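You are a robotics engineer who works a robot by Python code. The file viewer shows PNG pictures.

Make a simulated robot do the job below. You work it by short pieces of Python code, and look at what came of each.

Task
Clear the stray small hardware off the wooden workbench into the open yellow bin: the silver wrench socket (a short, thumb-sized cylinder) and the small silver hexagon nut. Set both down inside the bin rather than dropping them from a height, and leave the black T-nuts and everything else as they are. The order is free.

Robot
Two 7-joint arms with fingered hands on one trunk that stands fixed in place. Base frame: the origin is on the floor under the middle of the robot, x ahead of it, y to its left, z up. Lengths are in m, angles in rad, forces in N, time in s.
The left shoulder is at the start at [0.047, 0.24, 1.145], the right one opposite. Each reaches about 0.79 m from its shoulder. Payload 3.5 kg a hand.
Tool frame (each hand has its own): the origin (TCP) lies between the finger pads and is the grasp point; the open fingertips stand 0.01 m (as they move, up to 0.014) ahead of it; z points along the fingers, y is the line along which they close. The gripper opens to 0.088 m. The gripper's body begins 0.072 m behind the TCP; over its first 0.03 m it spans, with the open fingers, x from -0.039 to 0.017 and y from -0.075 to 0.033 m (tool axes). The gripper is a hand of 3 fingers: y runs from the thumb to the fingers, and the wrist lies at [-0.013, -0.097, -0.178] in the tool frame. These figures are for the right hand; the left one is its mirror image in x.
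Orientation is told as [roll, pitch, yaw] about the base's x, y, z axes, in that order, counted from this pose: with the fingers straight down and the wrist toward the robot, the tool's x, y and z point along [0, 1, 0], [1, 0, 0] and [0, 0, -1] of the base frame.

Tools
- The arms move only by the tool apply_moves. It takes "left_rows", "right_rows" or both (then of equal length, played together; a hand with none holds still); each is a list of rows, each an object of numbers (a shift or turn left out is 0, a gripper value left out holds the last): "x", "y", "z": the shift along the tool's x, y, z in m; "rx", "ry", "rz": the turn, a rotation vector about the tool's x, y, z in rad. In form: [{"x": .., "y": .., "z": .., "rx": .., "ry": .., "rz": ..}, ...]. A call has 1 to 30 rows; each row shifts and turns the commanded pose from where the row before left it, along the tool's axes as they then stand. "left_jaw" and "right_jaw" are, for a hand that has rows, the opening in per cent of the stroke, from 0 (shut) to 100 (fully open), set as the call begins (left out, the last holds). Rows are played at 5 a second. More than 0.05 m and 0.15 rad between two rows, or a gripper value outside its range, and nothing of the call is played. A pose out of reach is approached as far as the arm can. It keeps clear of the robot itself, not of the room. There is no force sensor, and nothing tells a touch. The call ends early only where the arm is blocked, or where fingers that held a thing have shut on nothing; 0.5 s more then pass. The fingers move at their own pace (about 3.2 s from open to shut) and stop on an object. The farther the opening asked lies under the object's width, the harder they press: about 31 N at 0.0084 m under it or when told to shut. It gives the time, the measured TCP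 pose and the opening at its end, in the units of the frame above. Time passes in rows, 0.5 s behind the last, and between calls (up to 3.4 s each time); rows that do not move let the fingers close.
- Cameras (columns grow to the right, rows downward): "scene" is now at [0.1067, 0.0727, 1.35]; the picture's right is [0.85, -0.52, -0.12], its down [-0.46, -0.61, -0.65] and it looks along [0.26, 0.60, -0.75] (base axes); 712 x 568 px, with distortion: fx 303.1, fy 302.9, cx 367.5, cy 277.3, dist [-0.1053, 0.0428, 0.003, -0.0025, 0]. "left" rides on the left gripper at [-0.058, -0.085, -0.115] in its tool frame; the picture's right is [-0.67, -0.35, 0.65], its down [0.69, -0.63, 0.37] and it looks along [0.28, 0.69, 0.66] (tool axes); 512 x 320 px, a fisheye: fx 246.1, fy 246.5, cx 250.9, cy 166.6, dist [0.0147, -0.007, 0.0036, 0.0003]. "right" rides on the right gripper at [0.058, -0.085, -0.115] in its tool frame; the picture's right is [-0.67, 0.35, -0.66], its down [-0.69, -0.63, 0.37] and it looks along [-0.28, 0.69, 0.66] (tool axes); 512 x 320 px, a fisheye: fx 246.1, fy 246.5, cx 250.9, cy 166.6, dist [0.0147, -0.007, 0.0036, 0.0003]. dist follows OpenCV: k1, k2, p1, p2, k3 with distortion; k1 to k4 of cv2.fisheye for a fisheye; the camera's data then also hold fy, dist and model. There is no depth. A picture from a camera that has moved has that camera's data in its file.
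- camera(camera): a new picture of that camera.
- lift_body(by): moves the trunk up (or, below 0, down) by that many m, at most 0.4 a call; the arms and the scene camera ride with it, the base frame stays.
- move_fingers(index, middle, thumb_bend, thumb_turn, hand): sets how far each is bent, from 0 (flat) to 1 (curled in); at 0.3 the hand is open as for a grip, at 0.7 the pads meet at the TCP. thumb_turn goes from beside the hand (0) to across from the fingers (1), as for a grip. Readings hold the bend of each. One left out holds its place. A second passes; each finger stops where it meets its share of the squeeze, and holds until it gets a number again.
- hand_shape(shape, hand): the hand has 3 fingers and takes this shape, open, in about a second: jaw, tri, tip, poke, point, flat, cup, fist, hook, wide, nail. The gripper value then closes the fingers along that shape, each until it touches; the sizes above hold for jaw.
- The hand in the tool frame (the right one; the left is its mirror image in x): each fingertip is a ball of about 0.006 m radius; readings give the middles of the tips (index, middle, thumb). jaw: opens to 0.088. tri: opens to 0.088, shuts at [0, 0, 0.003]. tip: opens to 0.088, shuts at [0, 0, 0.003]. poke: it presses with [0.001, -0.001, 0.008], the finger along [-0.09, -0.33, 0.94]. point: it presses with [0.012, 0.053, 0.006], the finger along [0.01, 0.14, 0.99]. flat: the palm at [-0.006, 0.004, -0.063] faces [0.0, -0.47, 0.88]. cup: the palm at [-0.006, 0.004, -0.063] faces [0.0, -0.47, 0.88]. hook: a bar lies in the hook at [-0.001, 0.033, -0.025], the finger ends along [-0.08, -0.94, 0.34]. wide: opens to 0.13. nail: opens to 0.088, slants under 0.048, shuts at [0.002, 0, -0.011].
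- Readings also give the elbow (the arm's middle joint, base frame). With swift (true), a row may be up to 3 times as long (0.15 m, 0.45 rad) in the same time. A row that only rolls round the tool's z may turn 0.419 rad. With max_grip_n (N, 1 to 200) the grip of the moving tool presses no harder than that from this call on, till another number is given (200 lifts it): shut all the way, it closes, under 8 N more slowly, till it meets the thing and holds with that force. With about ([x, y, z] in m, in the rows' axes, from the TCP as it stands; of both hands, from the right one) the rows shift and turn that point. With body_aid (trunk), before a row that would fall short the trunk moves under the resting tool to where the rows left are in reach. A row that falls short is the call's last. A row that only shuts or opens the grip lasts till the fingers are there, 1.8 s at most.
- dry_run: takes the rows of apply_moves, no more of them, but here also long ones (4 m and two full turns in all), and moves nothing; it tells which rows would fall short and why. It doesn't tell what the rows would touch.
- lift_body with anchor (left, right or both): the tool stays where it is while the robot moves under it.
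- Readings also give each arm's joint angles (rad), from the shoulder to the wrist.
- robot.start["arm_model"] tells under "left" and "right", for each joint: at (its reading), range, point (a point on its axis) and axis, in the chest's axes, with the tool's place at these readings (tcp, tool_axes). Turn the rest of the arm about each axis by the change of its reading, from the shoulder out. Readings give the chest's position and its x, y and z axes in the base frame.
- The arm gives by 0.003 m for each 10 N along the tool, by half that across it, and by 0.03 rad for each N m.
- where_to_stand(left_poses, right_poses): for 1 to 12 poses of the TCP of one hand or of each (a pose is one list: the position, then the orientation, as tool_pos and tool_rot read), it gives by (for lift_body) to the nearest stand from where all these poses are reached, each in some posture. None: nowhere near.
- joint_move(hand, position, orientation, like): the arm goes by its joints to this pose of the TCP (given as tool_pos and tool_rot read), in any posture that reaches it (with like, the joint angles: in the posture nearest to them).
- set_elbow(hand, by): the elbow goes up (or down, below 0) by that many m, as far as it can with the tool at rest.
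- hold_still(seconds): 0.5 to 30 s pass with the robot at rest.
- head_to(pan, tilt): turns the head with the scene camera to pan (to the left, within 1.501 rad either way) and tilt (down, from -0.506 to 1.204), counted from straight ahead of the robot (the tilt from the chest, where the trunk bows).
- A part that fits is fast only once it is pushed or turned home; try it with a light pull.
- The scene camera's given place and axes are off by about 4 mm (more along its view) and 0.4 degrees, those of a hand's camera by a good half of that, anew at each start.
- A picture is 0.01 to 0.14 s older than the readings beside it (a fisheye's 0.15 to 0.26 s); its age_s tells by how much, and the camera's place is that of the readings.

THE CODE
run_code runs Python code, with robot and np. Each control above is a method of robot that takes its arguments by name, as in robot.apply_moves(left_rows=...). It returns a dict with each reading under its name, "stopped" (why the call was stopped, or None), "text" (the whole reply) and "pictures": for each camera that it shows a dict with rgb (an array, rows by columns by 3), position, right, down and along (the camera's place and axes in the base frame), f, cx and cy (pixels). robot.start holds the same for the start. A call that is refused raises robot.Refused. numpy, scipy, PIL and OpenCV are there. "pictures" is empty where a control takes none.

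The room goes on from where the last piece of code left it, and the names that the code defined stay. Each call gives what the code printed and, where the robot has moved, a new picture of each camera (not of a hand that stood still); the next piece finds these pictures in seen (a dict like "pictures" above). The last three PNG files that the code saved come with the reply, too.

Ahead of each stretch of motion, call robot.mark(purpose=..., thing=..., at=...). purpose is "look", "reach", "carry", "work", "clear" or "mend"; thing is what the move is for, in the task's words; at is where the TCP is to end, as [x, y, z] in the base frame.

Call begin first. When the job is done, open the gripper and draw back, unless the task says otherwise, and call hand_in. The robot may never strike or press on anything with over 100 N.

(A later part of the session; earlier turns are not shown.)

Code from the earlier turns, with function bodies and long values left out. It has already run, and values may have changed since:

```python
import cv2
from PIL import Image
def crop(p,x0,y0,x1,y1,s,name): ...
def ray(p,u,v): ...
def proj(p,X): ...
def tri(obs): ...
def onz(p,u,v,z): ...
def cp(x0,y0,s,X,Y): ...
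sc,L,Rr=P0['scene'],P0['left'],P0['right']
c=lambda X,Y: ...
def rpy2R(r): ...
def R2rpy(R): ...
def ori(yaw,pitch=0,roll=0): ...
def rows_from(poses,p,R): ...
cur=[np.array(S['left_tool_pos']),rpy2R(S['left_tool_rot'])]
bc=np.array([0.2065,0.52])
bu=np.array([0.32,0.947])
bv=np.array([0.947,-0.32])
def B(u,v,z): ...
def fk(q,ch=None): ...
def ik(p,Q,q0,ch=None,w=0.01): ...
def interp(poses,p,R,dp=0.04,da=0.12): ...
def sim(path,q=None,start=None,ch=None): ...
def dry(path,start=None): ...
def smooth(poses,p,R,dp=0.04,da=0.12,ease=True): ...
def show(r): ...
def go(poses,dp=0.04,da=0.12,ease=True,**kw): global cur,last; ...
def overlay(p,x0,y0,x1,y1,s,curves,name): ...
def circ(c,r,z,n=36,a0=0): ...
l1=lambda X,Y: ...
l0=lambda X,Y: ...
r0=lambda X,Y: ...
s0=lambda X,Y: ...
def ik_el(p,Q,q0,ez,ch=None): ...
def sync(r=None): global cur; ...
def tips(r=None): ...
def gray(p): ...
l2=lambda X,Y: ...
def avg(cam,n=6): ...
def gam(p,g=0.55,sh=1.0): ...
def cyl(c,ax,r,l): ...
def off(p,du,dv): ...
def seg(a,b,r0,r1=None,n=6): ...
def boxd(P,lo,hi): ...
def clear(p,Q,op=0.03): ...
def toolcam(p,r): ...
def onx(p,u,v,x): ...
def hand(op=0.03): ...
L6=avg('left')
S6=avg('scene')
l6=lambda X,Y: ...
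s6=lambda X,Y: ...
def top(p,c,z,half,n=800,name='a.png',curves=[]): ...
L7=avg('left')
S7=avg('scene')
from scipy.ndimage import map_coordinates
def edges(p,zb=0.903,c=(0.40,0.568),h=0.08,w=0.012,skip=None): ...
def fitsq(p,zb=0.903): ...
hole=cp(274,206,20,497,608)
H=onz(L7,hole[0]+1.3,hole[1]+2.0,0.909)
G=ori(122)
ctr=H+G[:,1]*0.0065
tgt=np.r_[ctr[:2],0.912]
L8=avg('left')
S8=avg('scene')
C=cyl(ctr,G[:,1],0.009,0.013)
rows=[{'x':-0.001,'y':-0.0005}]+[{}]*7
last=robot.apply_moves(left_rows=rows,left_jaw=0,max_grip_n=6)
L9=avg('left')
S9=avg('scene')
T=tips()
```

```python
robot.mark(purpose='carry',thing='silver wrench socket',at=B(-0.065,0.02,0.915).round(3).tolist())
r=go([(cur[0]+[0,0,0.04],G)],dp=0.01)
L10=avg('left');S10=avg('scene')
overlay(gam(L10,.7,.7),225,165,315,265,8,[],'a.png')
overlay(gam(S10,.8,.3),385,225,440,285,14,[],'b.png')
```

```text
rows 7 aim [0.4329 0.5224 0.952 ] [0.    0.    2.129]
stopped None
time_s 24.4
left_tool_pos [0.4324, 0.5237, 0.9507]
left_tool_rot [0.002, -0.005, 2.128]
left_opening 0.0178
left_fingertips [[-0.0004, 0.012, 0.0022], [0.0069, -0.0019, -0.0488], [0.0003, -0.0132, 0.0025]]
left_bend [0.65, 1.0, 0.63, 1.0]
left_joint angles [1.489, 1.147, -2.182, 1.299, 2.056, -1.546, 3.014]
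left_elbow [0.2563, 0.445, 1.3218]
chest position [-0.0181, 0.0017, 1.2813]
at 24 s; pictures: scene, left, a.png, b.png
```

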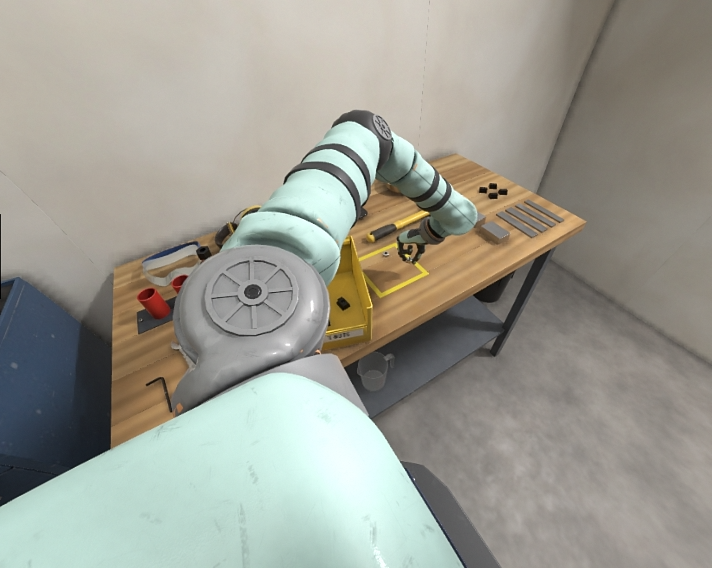

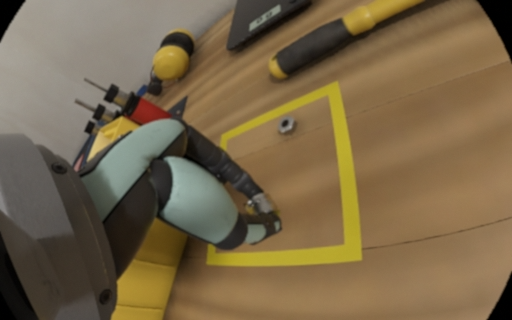

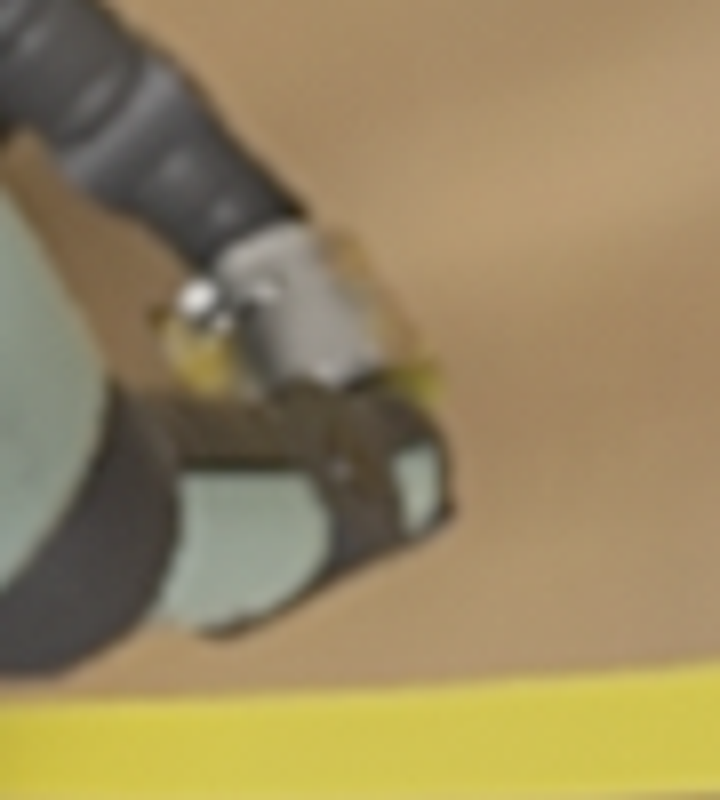

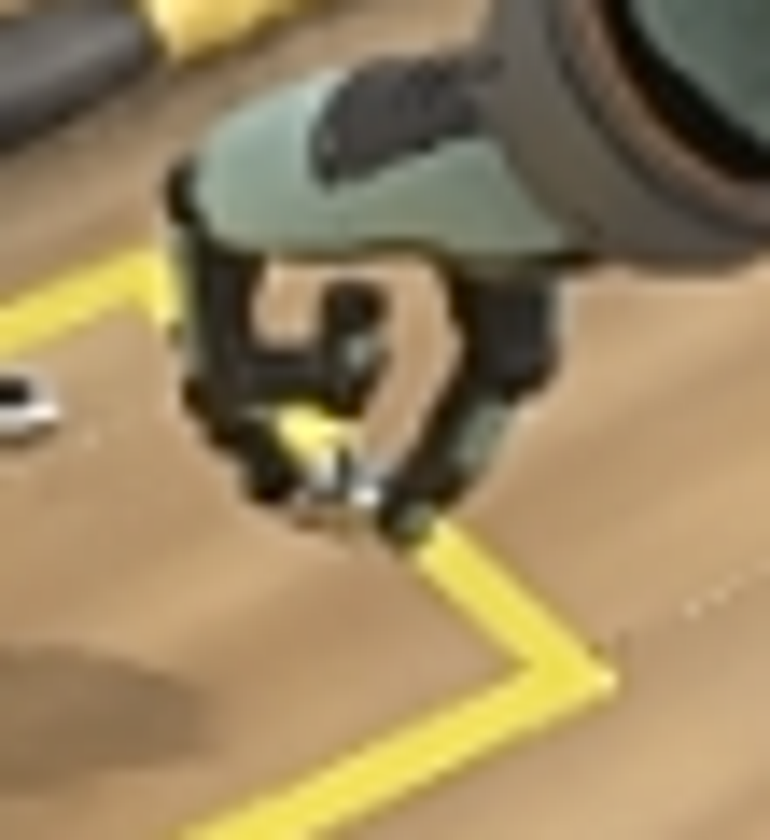

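```python
for (u,v,y,pt,ro,z) in [(-0.06,0.034,55,10,-9,.916),(-0.06,0.034,48,8,-7,.916),(-0.06,0.034,42,8,-5,.916),(-0.06,0.034,42,5,-5,.916),(-0.064,0.008,55,14,0,.902),(-0.06,0.01,50,12,0,.902),(-0.06,0.01,45,12,3,.902)]:
    Q=ori(y,pt,ro)
    path=[([0.41,0.52,1.03],ori(100,2,-1)),([0.35,0.51,1.068],ori(80,5,-3)),(B(-0.02,0.07,1.068),ori(y+6,pt,ro)),(B(-0.02,v-.01,1.045),Q),(B(-0.04,v-.005,0.98),Q),(B(u,v,z),Q)]
    print(u,v,y,pt,ro,clear(B(u,v,z),Q,0.026),dry(path)[:150])
```

```text
-0.06 0.034 55 10 -9 {'L': 0.023, 'R': 0.009, 'back': 0.106, 'front': 0.015, 'FR': 0.018, 'FL': 0.017, 'T0': 0.055, 'T1': 0.003, 'T2': 0.03} every row is in reach
-0.06 0.034 48 8 -7 {'L': 0.022, 'R': 0.005, 'back': 0.107, 'front': 0.015, 'FR': 0.022, 'FL': 0.015, 'T0': 0.059, 'T1': 0.006, 'T2': 0.034} every row is in reach
-0.06 0.034 42 8 -5 {'L': 0.024, 'R': 0.001, 'back': 0.107, 'front': 0.016, 'FR': 0.025, 'FL': 0.017, 'T0': 0.063, 'T1': 0.008, 'T2': 0.037} every row is in reach
-0.06 0.034 42 5 -5 {'L': 0.019, 'R': 0.001, 'back': 0.111, 'front': 0.014, 'FR': 0.029, 'FL': 0.011, 'T0': 0.064, 'T1': 0.01, 'T2': 0.037} every row is in reach
-0.064 0.008 55 14 0 {'L': 0.017, 'R': 0.012, 'back': 0.107, 'front': 0.013, 'FR': 0.008, 'FL': 0.011, 'T0': 0.045, 'T1': 0.003, 'T2': 0.006} every row is in reach
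-0.06 0.01 50 12 0 {'L': 0.016, 'R': 0.018, 'back': 0.106, 'front': 0.016, 'FR': 0.013, 'FL': 0.009, 'T0': 0.044, 'T1': -0.002, 'T2': 0.01} every row is in reach
-0.06 0.01 45 12 3 {'L': 0.02, 'R': 0.02, 'back': 0.108, 'front': 0.016, 'FR': 0.018, 'FL': 0.012, 'T0': 0.048, 'T1': -0.003, 'T2': 0.011} every row is in reach
at 24 s; pictures: scene
```

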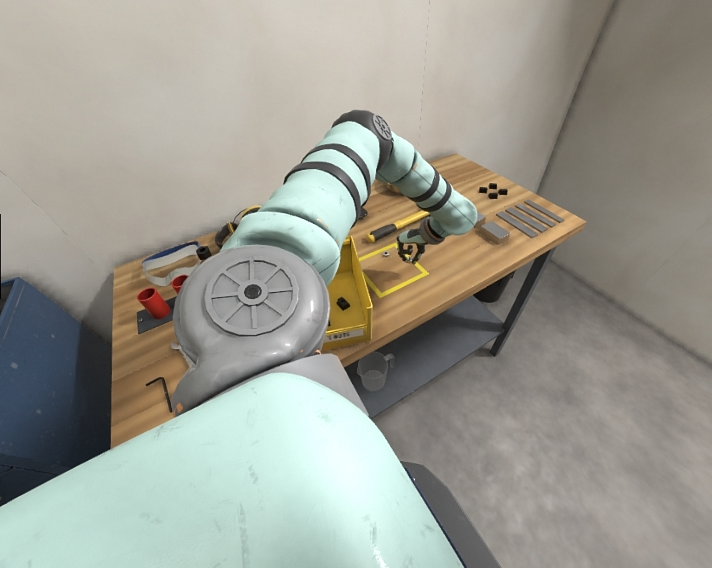

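```python
Qp=ori(55,9,-8)
path=[([0.41,0.52,1.03],ori(100,2,-1)),([0.35,0.51,1.066],ori(80,5,-3)),(B(-0.02,0.07,1.066),ori(61,9,-7)),(B(-0.022,0.025,1.045),Qp),(B(-0.032,0.022,1.005),Qp)]
t=dry(path+[(B(-0.064,0.031,0.915),Qp)]);print(t)
print(min(min(clear(p,Q,0.02).values()) for p,Q in smooth(path,*cur,0.025,0.1)))
if t.startswith('every'):
    r=go(path,dp=0.025,da=0.1)
    L11=avg('left');S11=avg('scene');r11=last
    crop(gam(L11,.8,.5),130,40,450,320,4,'a.png');crop(S11,270,190,410,360,6,'b.png')
```

```text
every row is in reach
0.018
rows 17 aim [0.2171 0.4827 1.005 ] [-0.14   0.157  0.96 ]
stopped None
time_s 28.9
left_tool_pos [0.216, 0.4827, 1.0051]
left_tool_rot [-0.134, 0.16, 0.956]
left_opening 0.0164
left_fingertips [[-0.0004, 0.0129, 0.0026], [0.0069, -0.0019, -0.0488], [-0.0012, -0.0132, 0.0023]]
left_bend [0.64, 1.0, 0.64, 1.0]
left_joint angles [1.477, 2.311, -2.238, 2.436, 0.869, -0.935, 2.101]
left_elbow [-0.068, 0.5077, 1.376]
chest position [-0.0207, 0.0012, 1.2804]
at 29 s; pictures: scene, left, a.png, b.png
```

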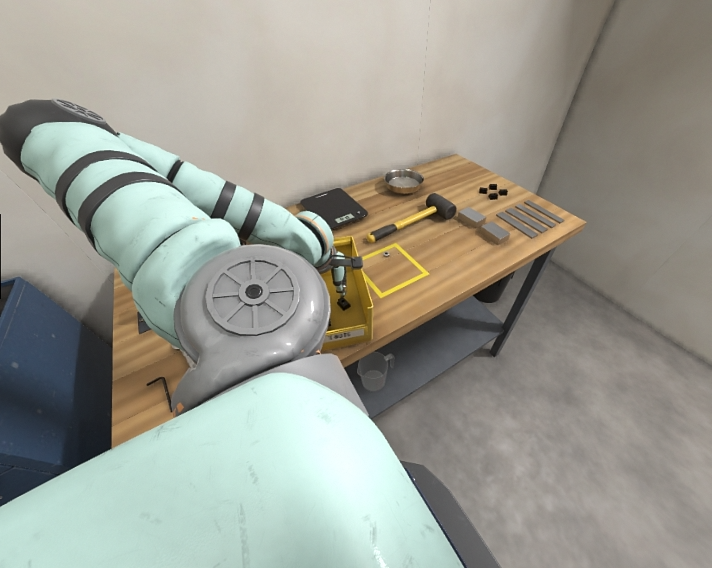

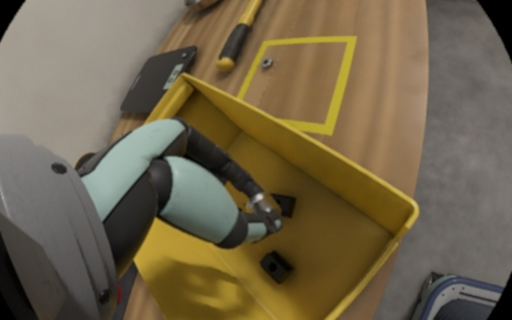

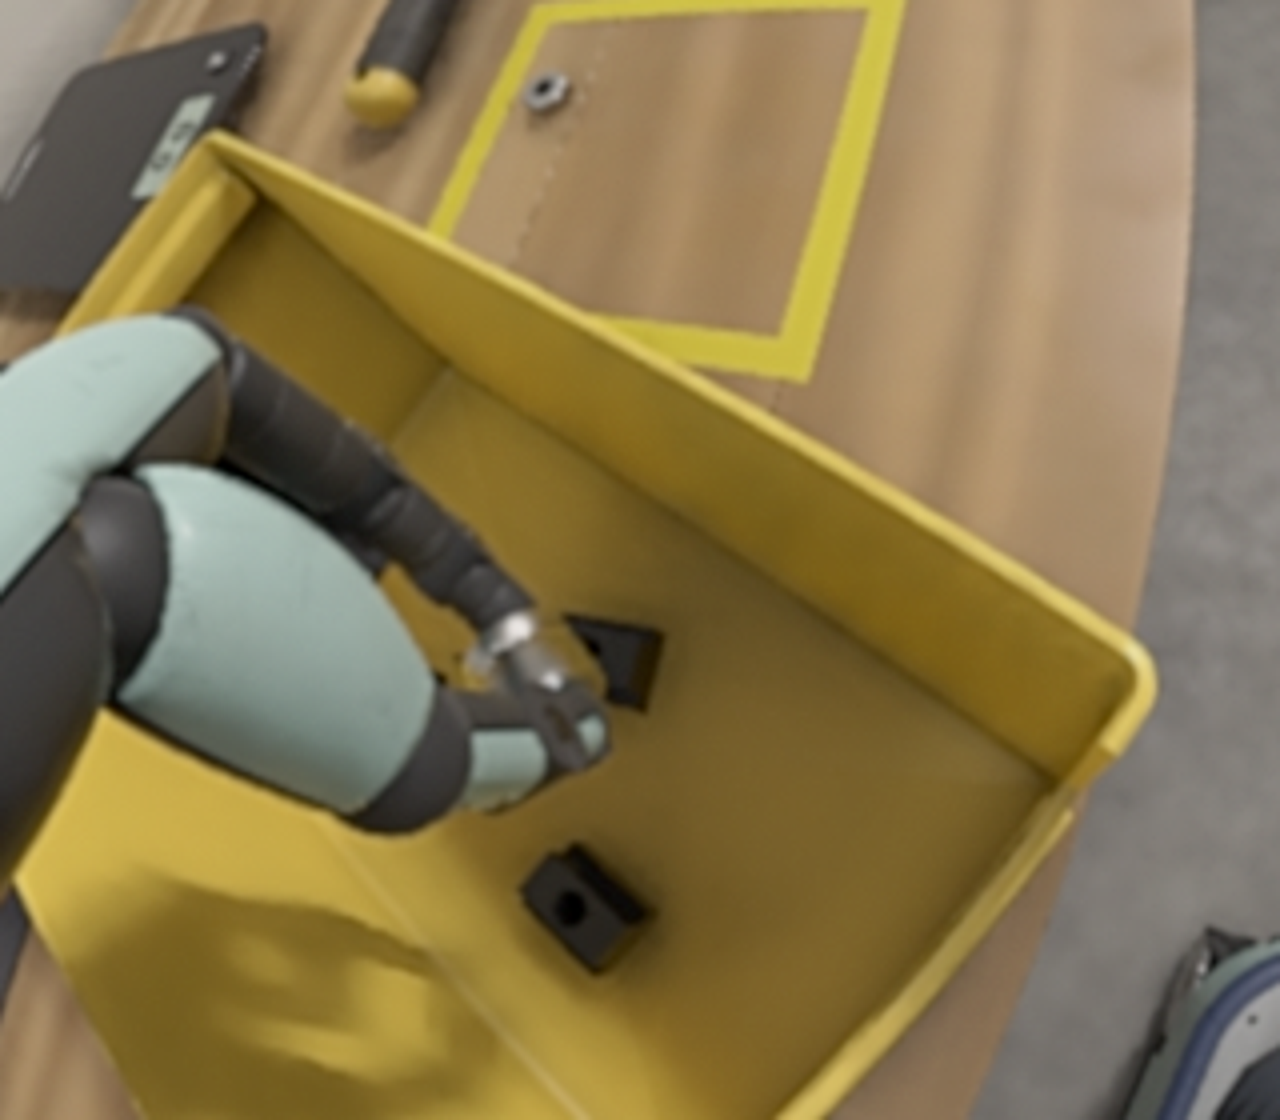

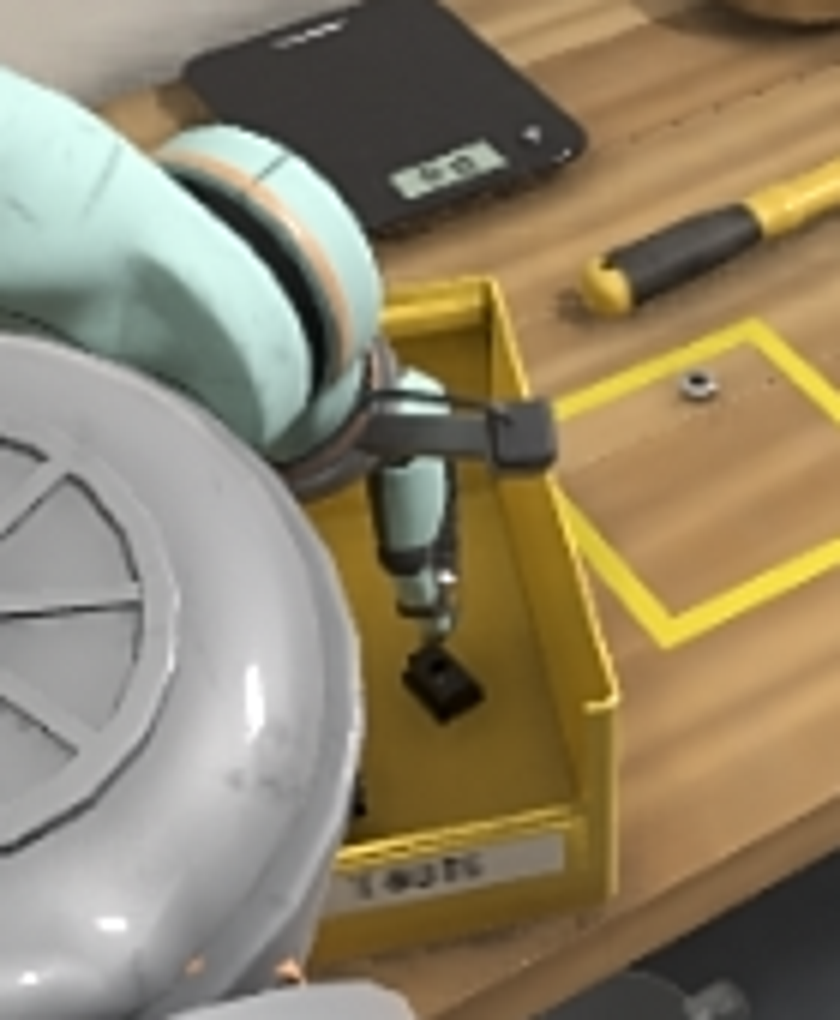

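```python
l=lambda X,Y:(L11,*cp(130,40,4,X,Y));s=lambda X,Y:(sc,*c(X,Y));s11=lambda X,Y:(S11,*cp(270,190,6,X,Y))
def uvz(X): return np.round([(X[:2]-bc)@bu,(X[:2]-bc)@bv,X[2]],4)
print(fitsq(L11,0.9003))
for n,o in {'FR top':[l(1148,672),s(760,585),(L,*cp(270,250,6,945,146))],'BR top':[l(213,135),s(608,80),(L,*cp(270,250,6,112,375))],'T3 hole':[l(570,908),s(422,761)],'floor BR':[l(447,362),s(668,398)],'lip R':[l(1058,795),s(750,762),s11(580,802)]}.items():
    X,e=tri(o);print(n,uvz(X),e)
for z in (0.903,0.907):
    print(z,[uvz(onz(*l(*q),z)) for q in [(447,362),(750,572),(1050,778),(340,835),(585,1115),(643,712),(663,632),(597,975),(655,912)]])
print([uvz(onz(*l(*q),1.026)) for q in [(225,143),(750,420),(1125,655)]])
W=[np.array([B(a,b,z) for a,b in [(-.108,-.066),(-.108,0),(-.108,.066),(0,.066),(.11,.066),(.11,-.066),(0,-.066)]]) for z in (0.904,1.027)]
overlay(gam(L11,.8,.5),130,40,450,320,4,W+[circ(B(-.064,.031,0),.009,.904)],'a.png')
```

```text
[(0, 25, np.float64(0.4754), np.float64(-0.0024)), (1, 14, np.float64(0.6469), np.float64(0.0035)), (3, 25, np.float64(0.4995), np.float64(0.0036))]
FR top [-0.1093  0.0716  1.0248] [0.0022, 0.0009, 0.003]
BR top [0.116  0.0724 1.0268] [0.0012, 0.0022, 0.0025]
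T3 hole [-0.0312 -0.0275  0.9172] [0.0006, 0.0006]
floor BR [0.1228 0.0674 0.9027] [0.0002, 0.0002]
lip R [-0.1053  0.0592  0.9658] [0.0006, 0.0011, 0.0008]
0.903 [array([0.1225, 0.0672, 0.903 ]), array([-0.0086,  0.0652,  0.903 ]), array([-0.1007,  0.0662,  0.903 ]), array([ 0.0431, -0.0675,  0.903 ]), array([-0.0669, -0.0684,  0.903 ]), array([-0.0081,  0.0197,  0.903 ]), array([0.0012, 0.0393, 0.903 ]), array([-0.0439, -0.0391,  0.903 ]), array([-0.0446, -0.0167,  0.903 ])]
0.907 [array([0.1186, 0.0668, 0.907 ]), array([-0.0103,  0.0649,  0.907 ]), array([-0.1008,  0.0658,  0.907 ]), array([ 0.0406, -0.0656,  0.907 ]), array([-0.0675, -0.0665,  0.907 ]), array([-0.0097,  0.0202,  0.907 ]), array([-6.00e-04,  3.94e-02,  9.07e-01]), array([-0.045 , -0.0377,  0.907 ]), array([-0.0456, -0.0157,  0.907 ])]
[array([0.1075, 0.0711, 1.026 ]), array([-0.0479,  0.0706,  1.026 ]), array([-0.1041,  0.0703,  1.026 ])]
at 29 s; pictures: a.png
```

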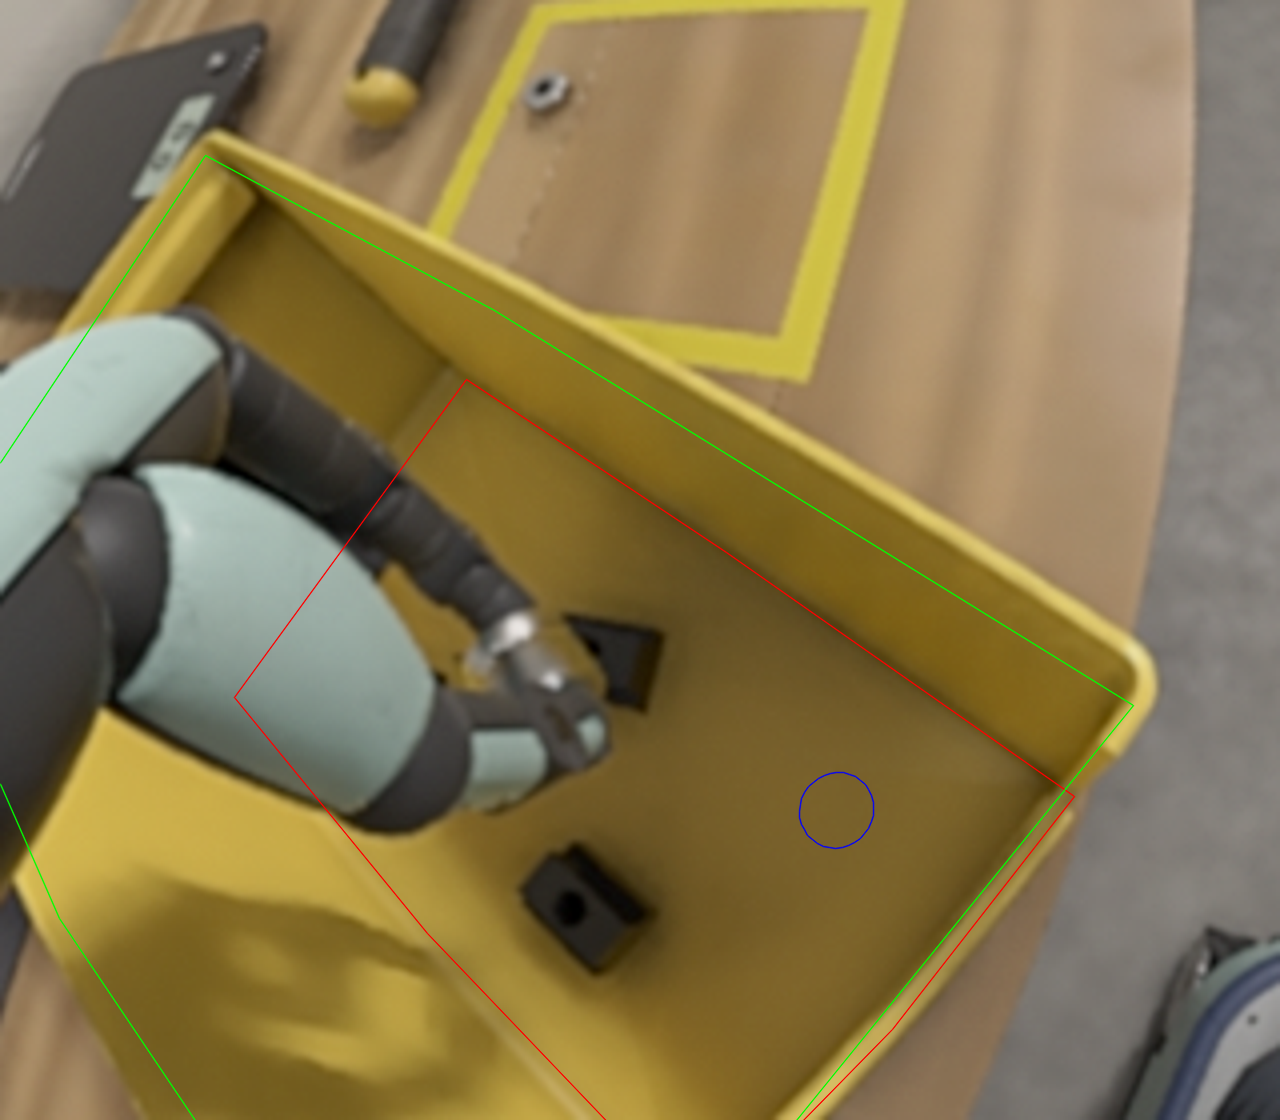

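```python
walls={'L':([-.11,-.073,.9],[.12,-.067,1.027]),'R':([-.11,.066,.9],[.12,.073,1.027]),'back':([.102,-.07,.9],[.12,.07,1.027]),'front':([-.11,-.07,.9],[-.103,.07,.968]),'FR':([-.112,.055,.9],[-.104,.07,1.027]),'FL':([-.112,-.07,.9],[-.104,-.055,1.027])}
TN=[(0.047,-0.026),(0.009,0.024),(-0.031,-0.027)]
tgt=B(-0.056,0.032,0.916)
robot.mark(purpose='carry',thing='silver wrench socket',at=tgt.round(4).tolist())
path=[(B(-0.054,0.03,0.94),Qp),(tgt,Qp)]
print(clear(tgt,Qp,0.028),min(min(clear(p,Q,0.016).values()) for p,Q in smooth(path,*cur,0.015,0.1)))
r=go(path,dp=0.013)
L12=avg('left');S12=avg('scene');r12=last
crop(gam(L12,.6,.7),205,145,335,285,7,'a.png');crop(gam(S12,.8,.3),300,260,390,360,9,'b.png')
```

```text
{'L': 0.025, 'R': 0.011, 'back': 0.107, 'front': 0.013, 'FR': 0.021, 'FL': 0.017, 'T0': 0.056, 'T1': 0.005, 'T2': 0.029} 0.007
rows 10 aim [0.2189 0.4567 0.916 ] [-0.14   0.157  0.96 ]
stopped None
time_s 31.3
left_tool_pos [0.2173, 0.4579, 0.9154]
left_tool_rot [-0.131, 0.157, 0.958]
left_opening 0.0163
left_fingertips [[-0.0004, 0.0129, 0.0026], [0.0069, -0.0019, -0.0488], [0.001, -0.013, 0.0017]]
left_bend [0.64, 1.0, 0.64, 1.0]
left_joint angles [1.143, 1.862, -2.248, 2.337, 0.358, -0.969, 2.827]
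left_elbow [0.0548, 0.5324, 1.3522]
chest position [-0.0204, 0.001, 1.2803]
at 31 s; pictures: scene, left, a.png, b.png
```

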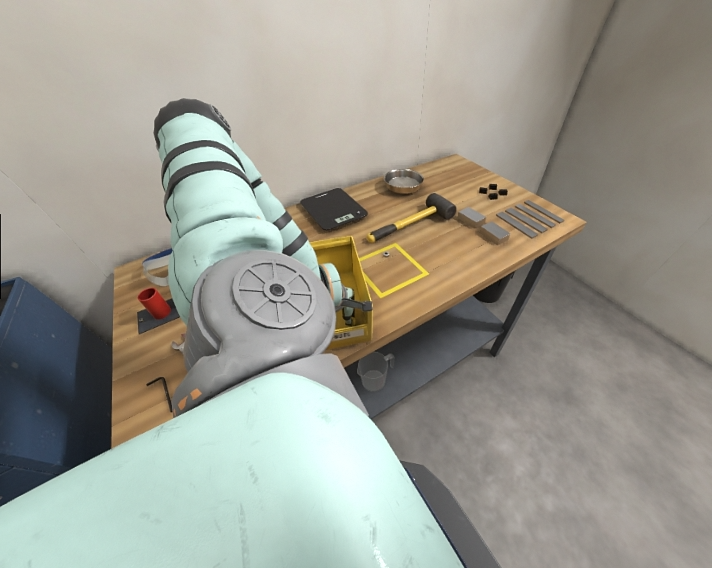

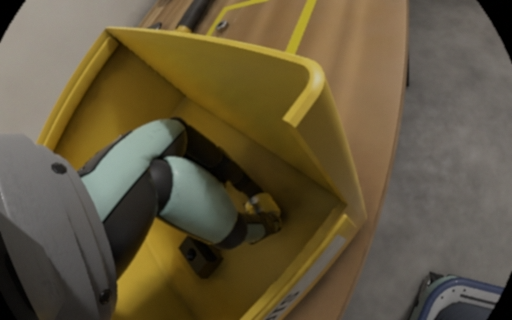

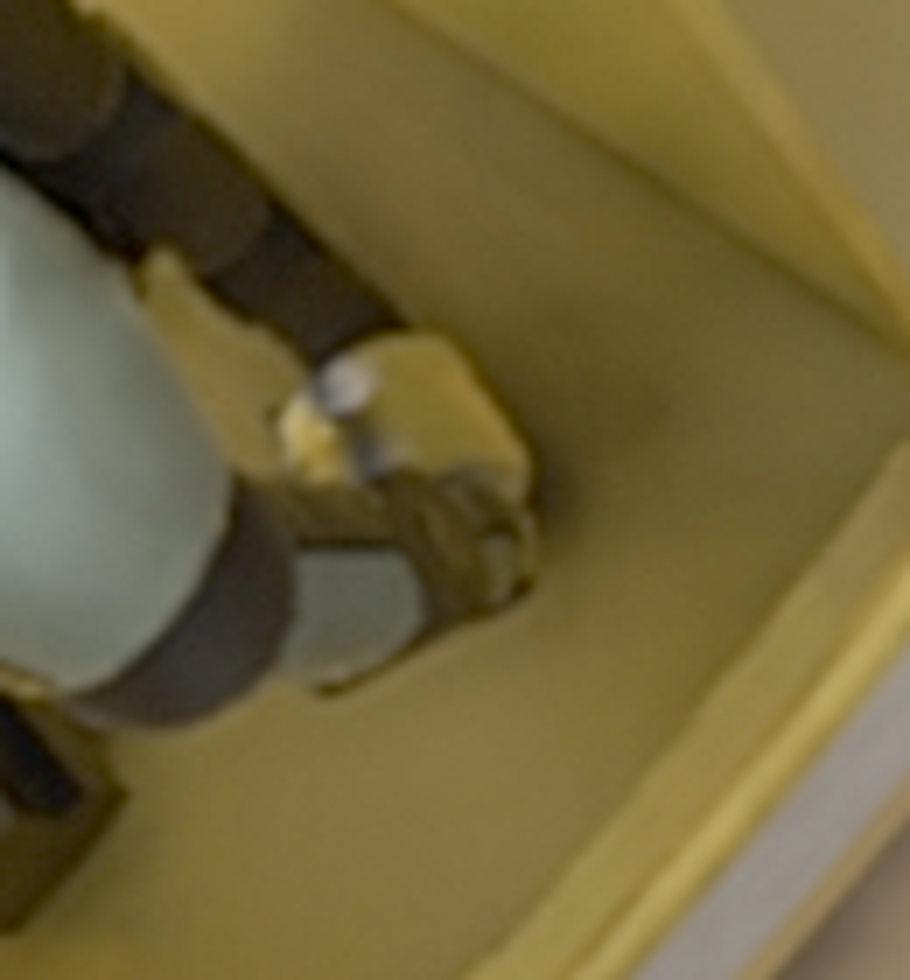

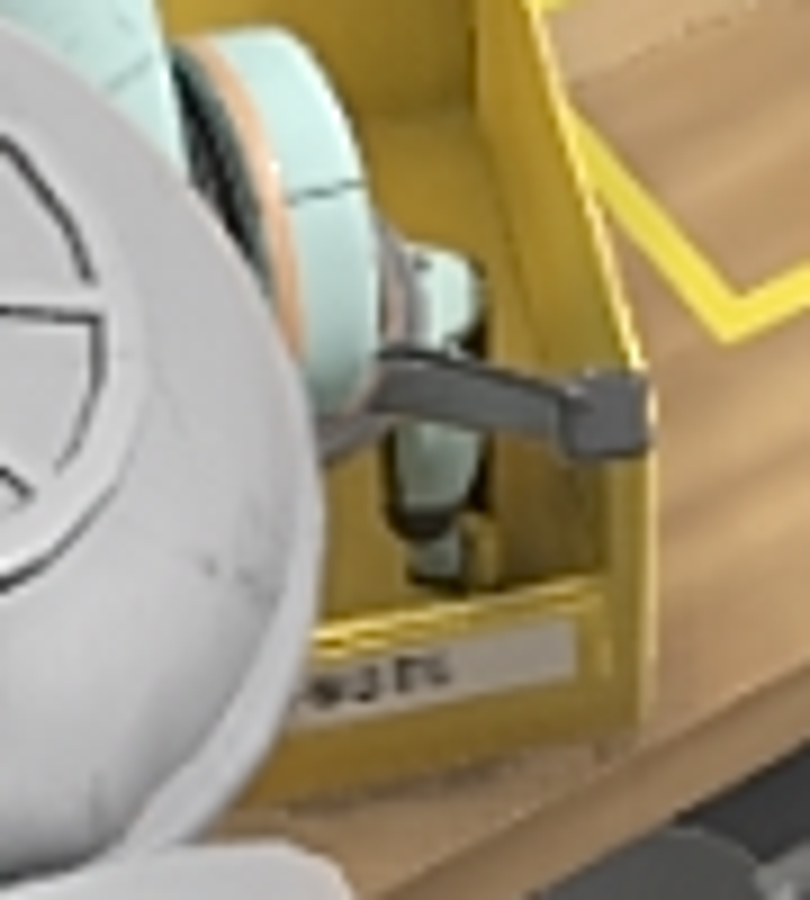

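```python
up=B(-0.022,0.025,1.065)
robot.mark(purpose='clear',thing='silver wrench socket',at=up.round(4).tolist())
last=robot.apply_moves(left_rows=[{}],left_jaw=33);show(last)
Lo=last['pictures'].get('left') or robot.camera(camera='left')['pictures']['left']
crop(gam(Lo,.6,.7),205,145,335,285,6,'b.png')
if last['left_opening']>0.025:
    r=go([(B(-0.055,0.031,0.945),Qp),(B(-0.032,0.022,1.005),Qp),(up,Qp)],dp=0.025)
    L13=avg('left');S13=avg('scene')
    crop(gam(L13,.7,.5),200,130,420,320,5,'a.png')
```

```text
stopped None
time_s 32.8
left_tool_pos [0.2172, 0.4576, 0.9158]
left_tool_rot [-0.134, 0.158, 0.957]
left_opening 0.0306
left_fingertips [[-0.0009, 0.0227, 0.0043], [0.0071, -0.0038, -0.0396], [-0.0005, -0.0208, 0.0016]]
left_bend [0.54, 0.93, 0.56, 1.0]
left_joint angles [1.145, 1.864, -2.248, 2.337, 0.358, -0.967, 2.826]
left_elbow [0.0523, 0.5323, 1.356]
chest position [-0.0206, 0.0007, 1.2803]
rows 9 aim [0.2231 0.4912 1.065 ] [-0.14   0.157  0.96 ]
stopped None
time_s 35.0
left_tool_pos [0.2227, 0.4935, 1.0669]
left_tool_rot [-0.134, 0.16, 0.958]
left_opening 0.0308
left_fingertips [[-0.0005, 0.0205, 0.0024], [0.0071, -0.0038, -0.0396], [-0.0005, -0.0208, 0.0016]]
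left_bend [0.56, 0.93, 0.56, 1.0]
left_joint angles [1.07, 2.402, -1.682, 2.459, 1.19, -0.838, 1.92]
left_elbow [-0.0759, 0.482, 1.4288]
chest position [-0.0208, 0.0011, 1.2802]
at 35 s; pictures: scene, left, b.png, a.png
```

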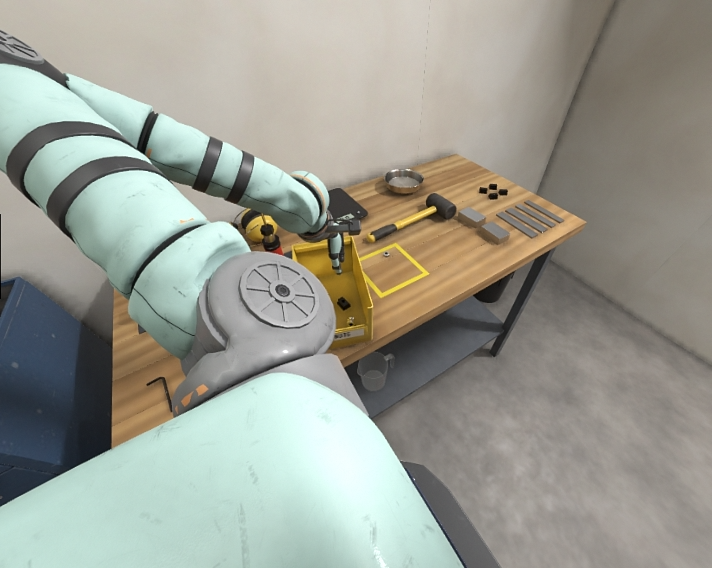

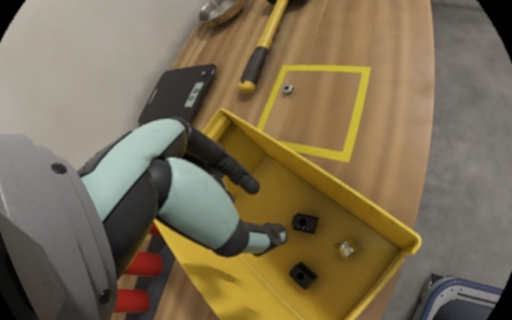

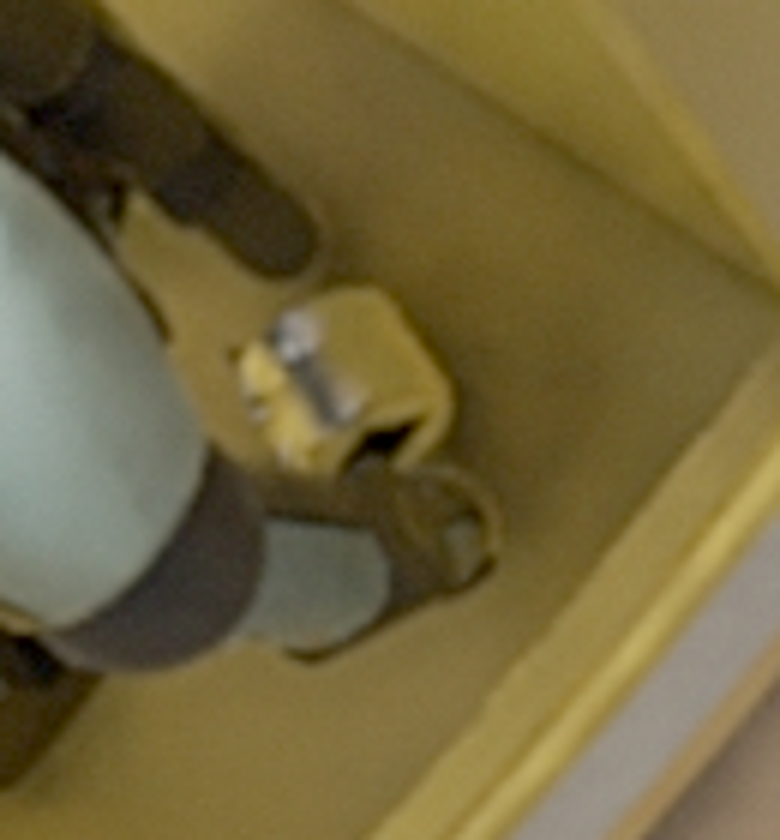

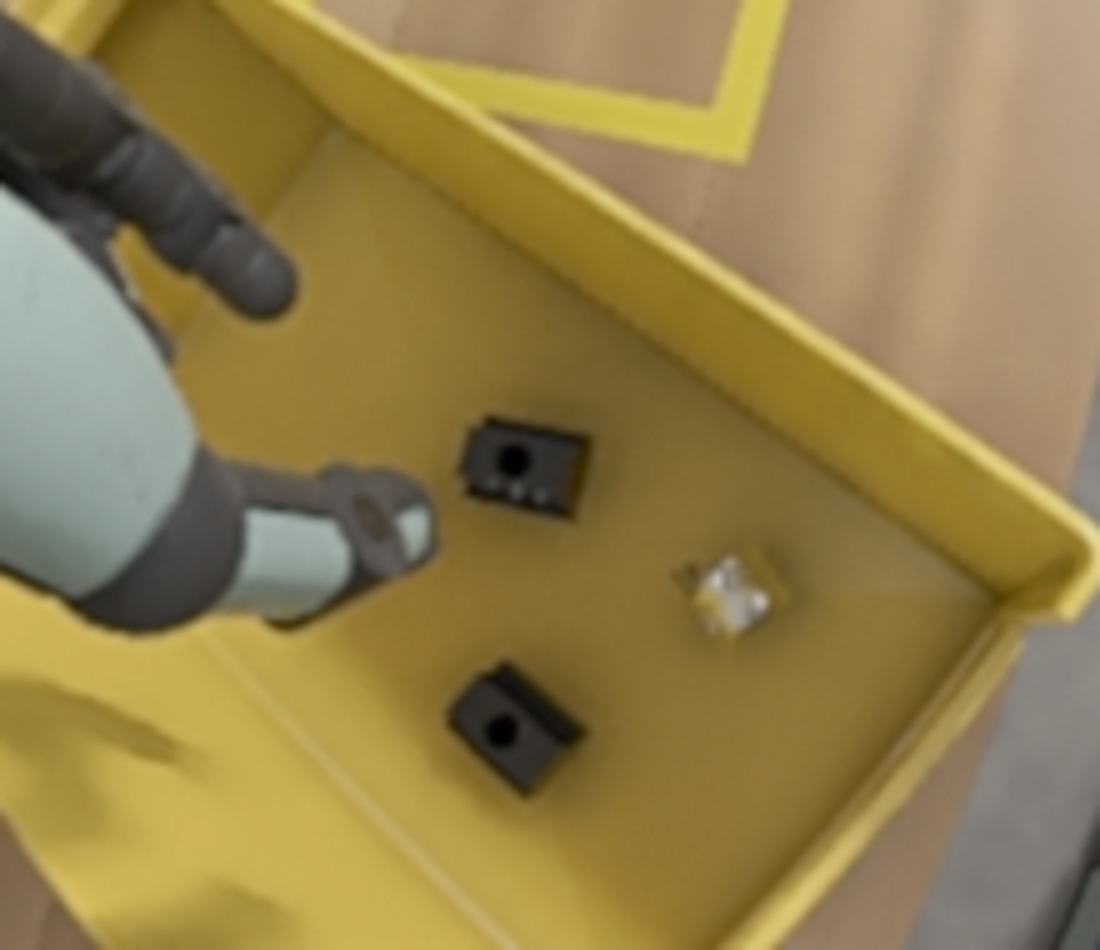

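```python
print('socket in bin',uvz(onz(L13,*cp(200,130,5,738,596),0.912)))
def darkc(p,X,rad=4):
    u,v=proj(p,X)[0];g=cv2.GaussianBlur(gray(p),(0,0),0.8);u,v=int(u),int(v)
    w=g[v-8:v+9,u-8:u+9];j,i=np.unravel_index(w.argmin(),w.shape);u+=i-8;v+=j-8
    w=g[v-rad:v+rad+1,u-rad:u+rad+1];k=np.clip(w.min()+35-w,0,None);yy,xx=np.mgrid[-rad:rad+1,-rad:rad+1]
    return u+(k*xx).sum()/k.sum(),v+(k*yy).sum()/k.sum()
ims=[];obs=[]
for p in (L6,L7,L8,L9,L10,L11):
    u,v=darkc(p,[0.423,0.621,0.908]);X=onz(p,u,v,0.908);print(X);obs.append((p,u,v))
    top(gam(p,.9,1.0),X,0.908,0.017,n=440,name='t.png');ims.append(np.array(Image.open('t.png')))
print(tri(obs))
import os;os.remove('t.png')
Image.fromarray(np.vstack([np.hstack(ims[:3]),np.hstack(ims[3:])])).save('a.png')
crop(gam(L8,.9,1),248,88,280,120,26,'b.png')
```

```text
socket in bin [-0.0552  0.0316  0.912 ]
[0.4229 0.6172 0.908 ]
[0.4194 0.6218 0.908 ]
[0.422  0.6214 0.908 ]
[0.4218 0.6212 0.908 ]
[0.4195 0.6215 0.908 ]
[0.4228 0.6193 0.908 ]
(array([0.4222, 0.6191, 0.9093]), [0.0024, 0.0017, 0.0013, 0.001, 0.0015, 0.0007])
at 35 s; pictures: a.png, b.png
```

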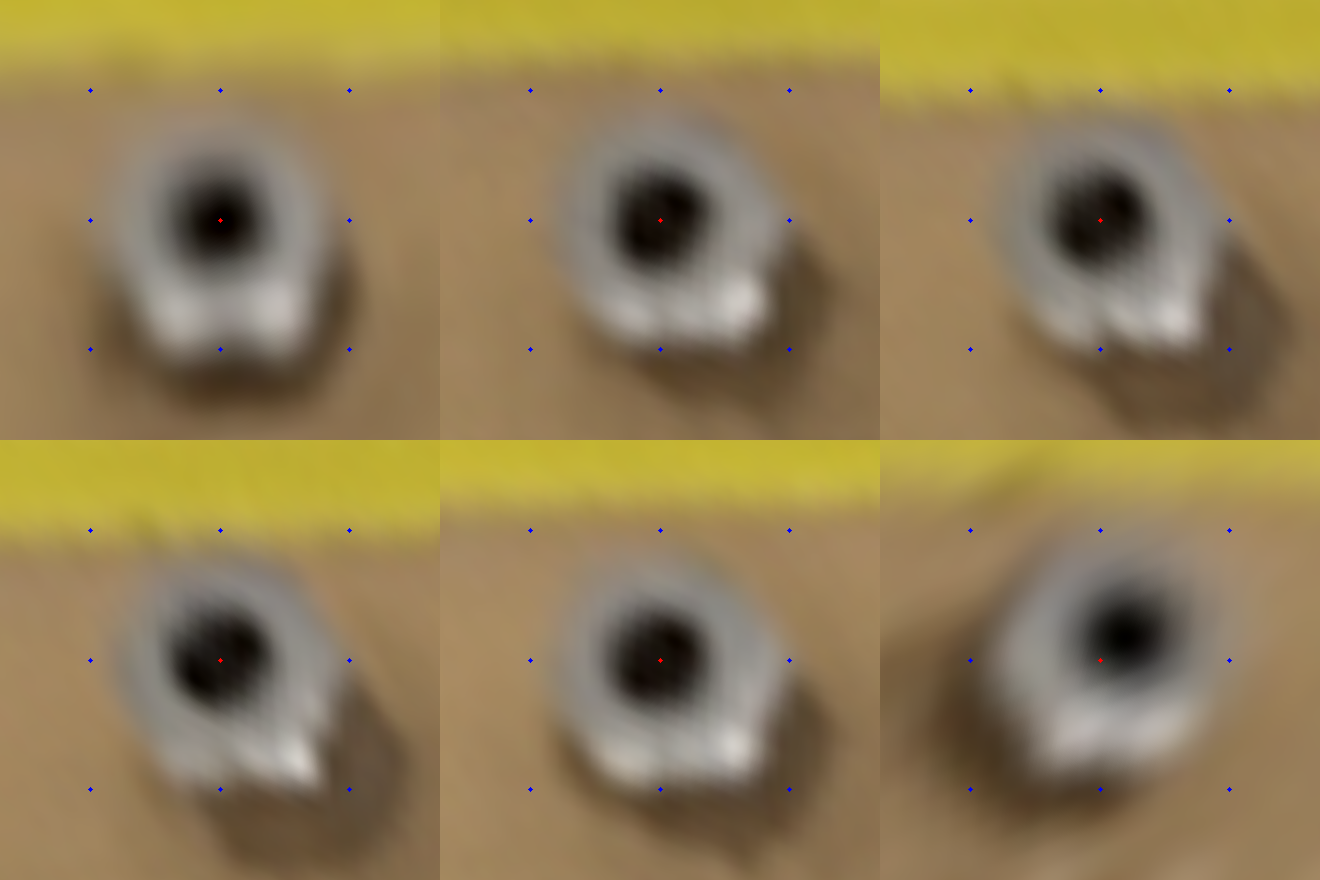

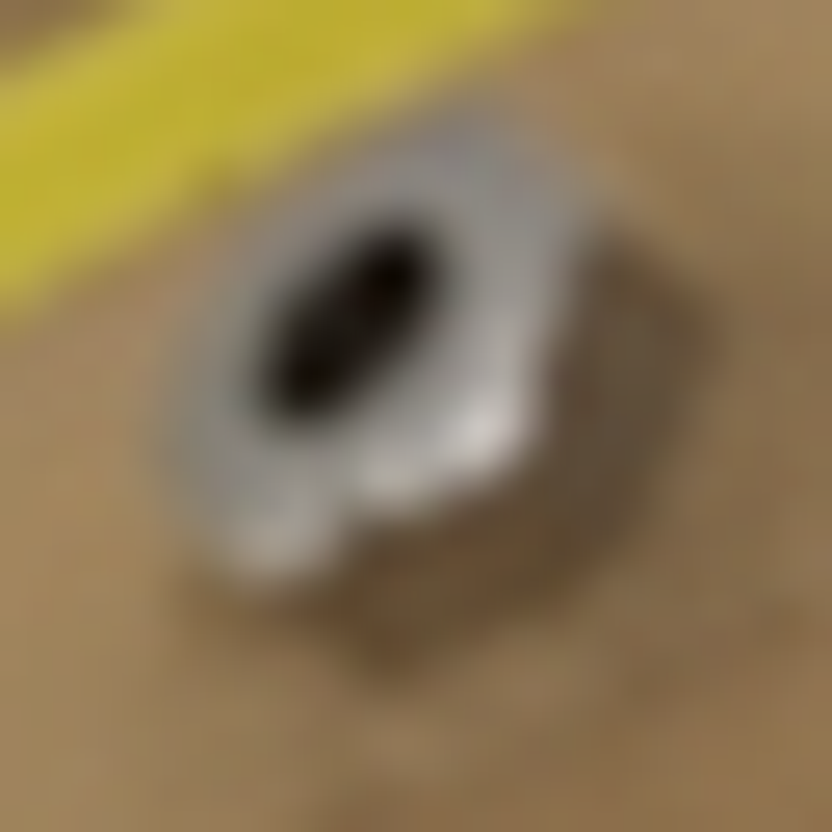

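```python
G=ori(91);N=np.array([0.423,0.6195,0.9])
print('mallet end',onz(sc,366,186,0.915))
path=[([0.33,0.545,1.062],ori(72,5,-4)),([0.40,0.60,1.01],ori(87,1,-1)),(N+[0,0,0.04],G)]
t=dry(path+[(N+[0,0,-0.006],G)]);print(t)
if t.startswith('every'):
    robot.mark(purpose='reach',thing='small silver hexagon nut',at=[0.423,0.6195,0.897])
    last=robot.hand_shape(shape='nail',hand='left');show(last)
    r=go(path,dp=0.032,left_jaw=32)
    L14=avg('left');S14=avg('scene');r14=last;T=tips()
    overlay(gam(L14,.8,.7),205,155,325,275,8,[T[i:i+1] for i in (0,2)]+[circ(N,.0095,.908,6,np.radians(1))],'a.png')
    overlay(gam(S14,.8,.3),360,205,430,275,13,[T[i:i+1] for i in (0,2)]+[circ(N,.0095,.908,6,np.radians(1))],'b.png')
```

```text
mallet end [0.4187 0.6943 0.915 ]
every row is in reach
stopped None
time_s 35.9
left_tool_pos [0.2228, 0.4934, 1.0667]
left_tool_rot [-0.134, 0.158, 0.958]
left_opening 0.0791
left_fingertips [[0.0001, 0.0472, 0.0032], [0.0071, -0.0038, -0.0396], [0.0002, -0.0486, 0.0005]]
left_bend [0.32, 0.93, 0.35, 0.98]
left_joint angles [1.07, 2.402, -1.684, 2.459, 1.189, -0.836, 1.922]
left_elbow [-0.0759, 0.482, 1.4288]
chest position [-0.0207, 0.0011, 1.2802]
rows 12 aim [0.423  0.6195 0.94  ] [0.    0.    1.588]
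stopped None
time_s 38.9
left_tool_pos [0.4216, 0.6187, 0.9404]
left_tool_rot [0.006, -0.002, 1.586]
left_opening 0.0279
left_fingertips [[-0.0007, 0.0198, -0.0096], [0.0075, -0.0035, -0.0389], [-0.0013, -0.0215, -0.0119]]
left_bend [0.68, 0.93, 0.5, 1.0]
left_joint angles [1.021, 1.412, -1.578, 1.333, 1.442, -1.346, 2.412]
left_elbow [0.1696, 0.5082, 1.2823]
chest position [-0.0185, 0.0027, 1.2809]
at 39 s; pictures: scene, left, a.png, b.png
```

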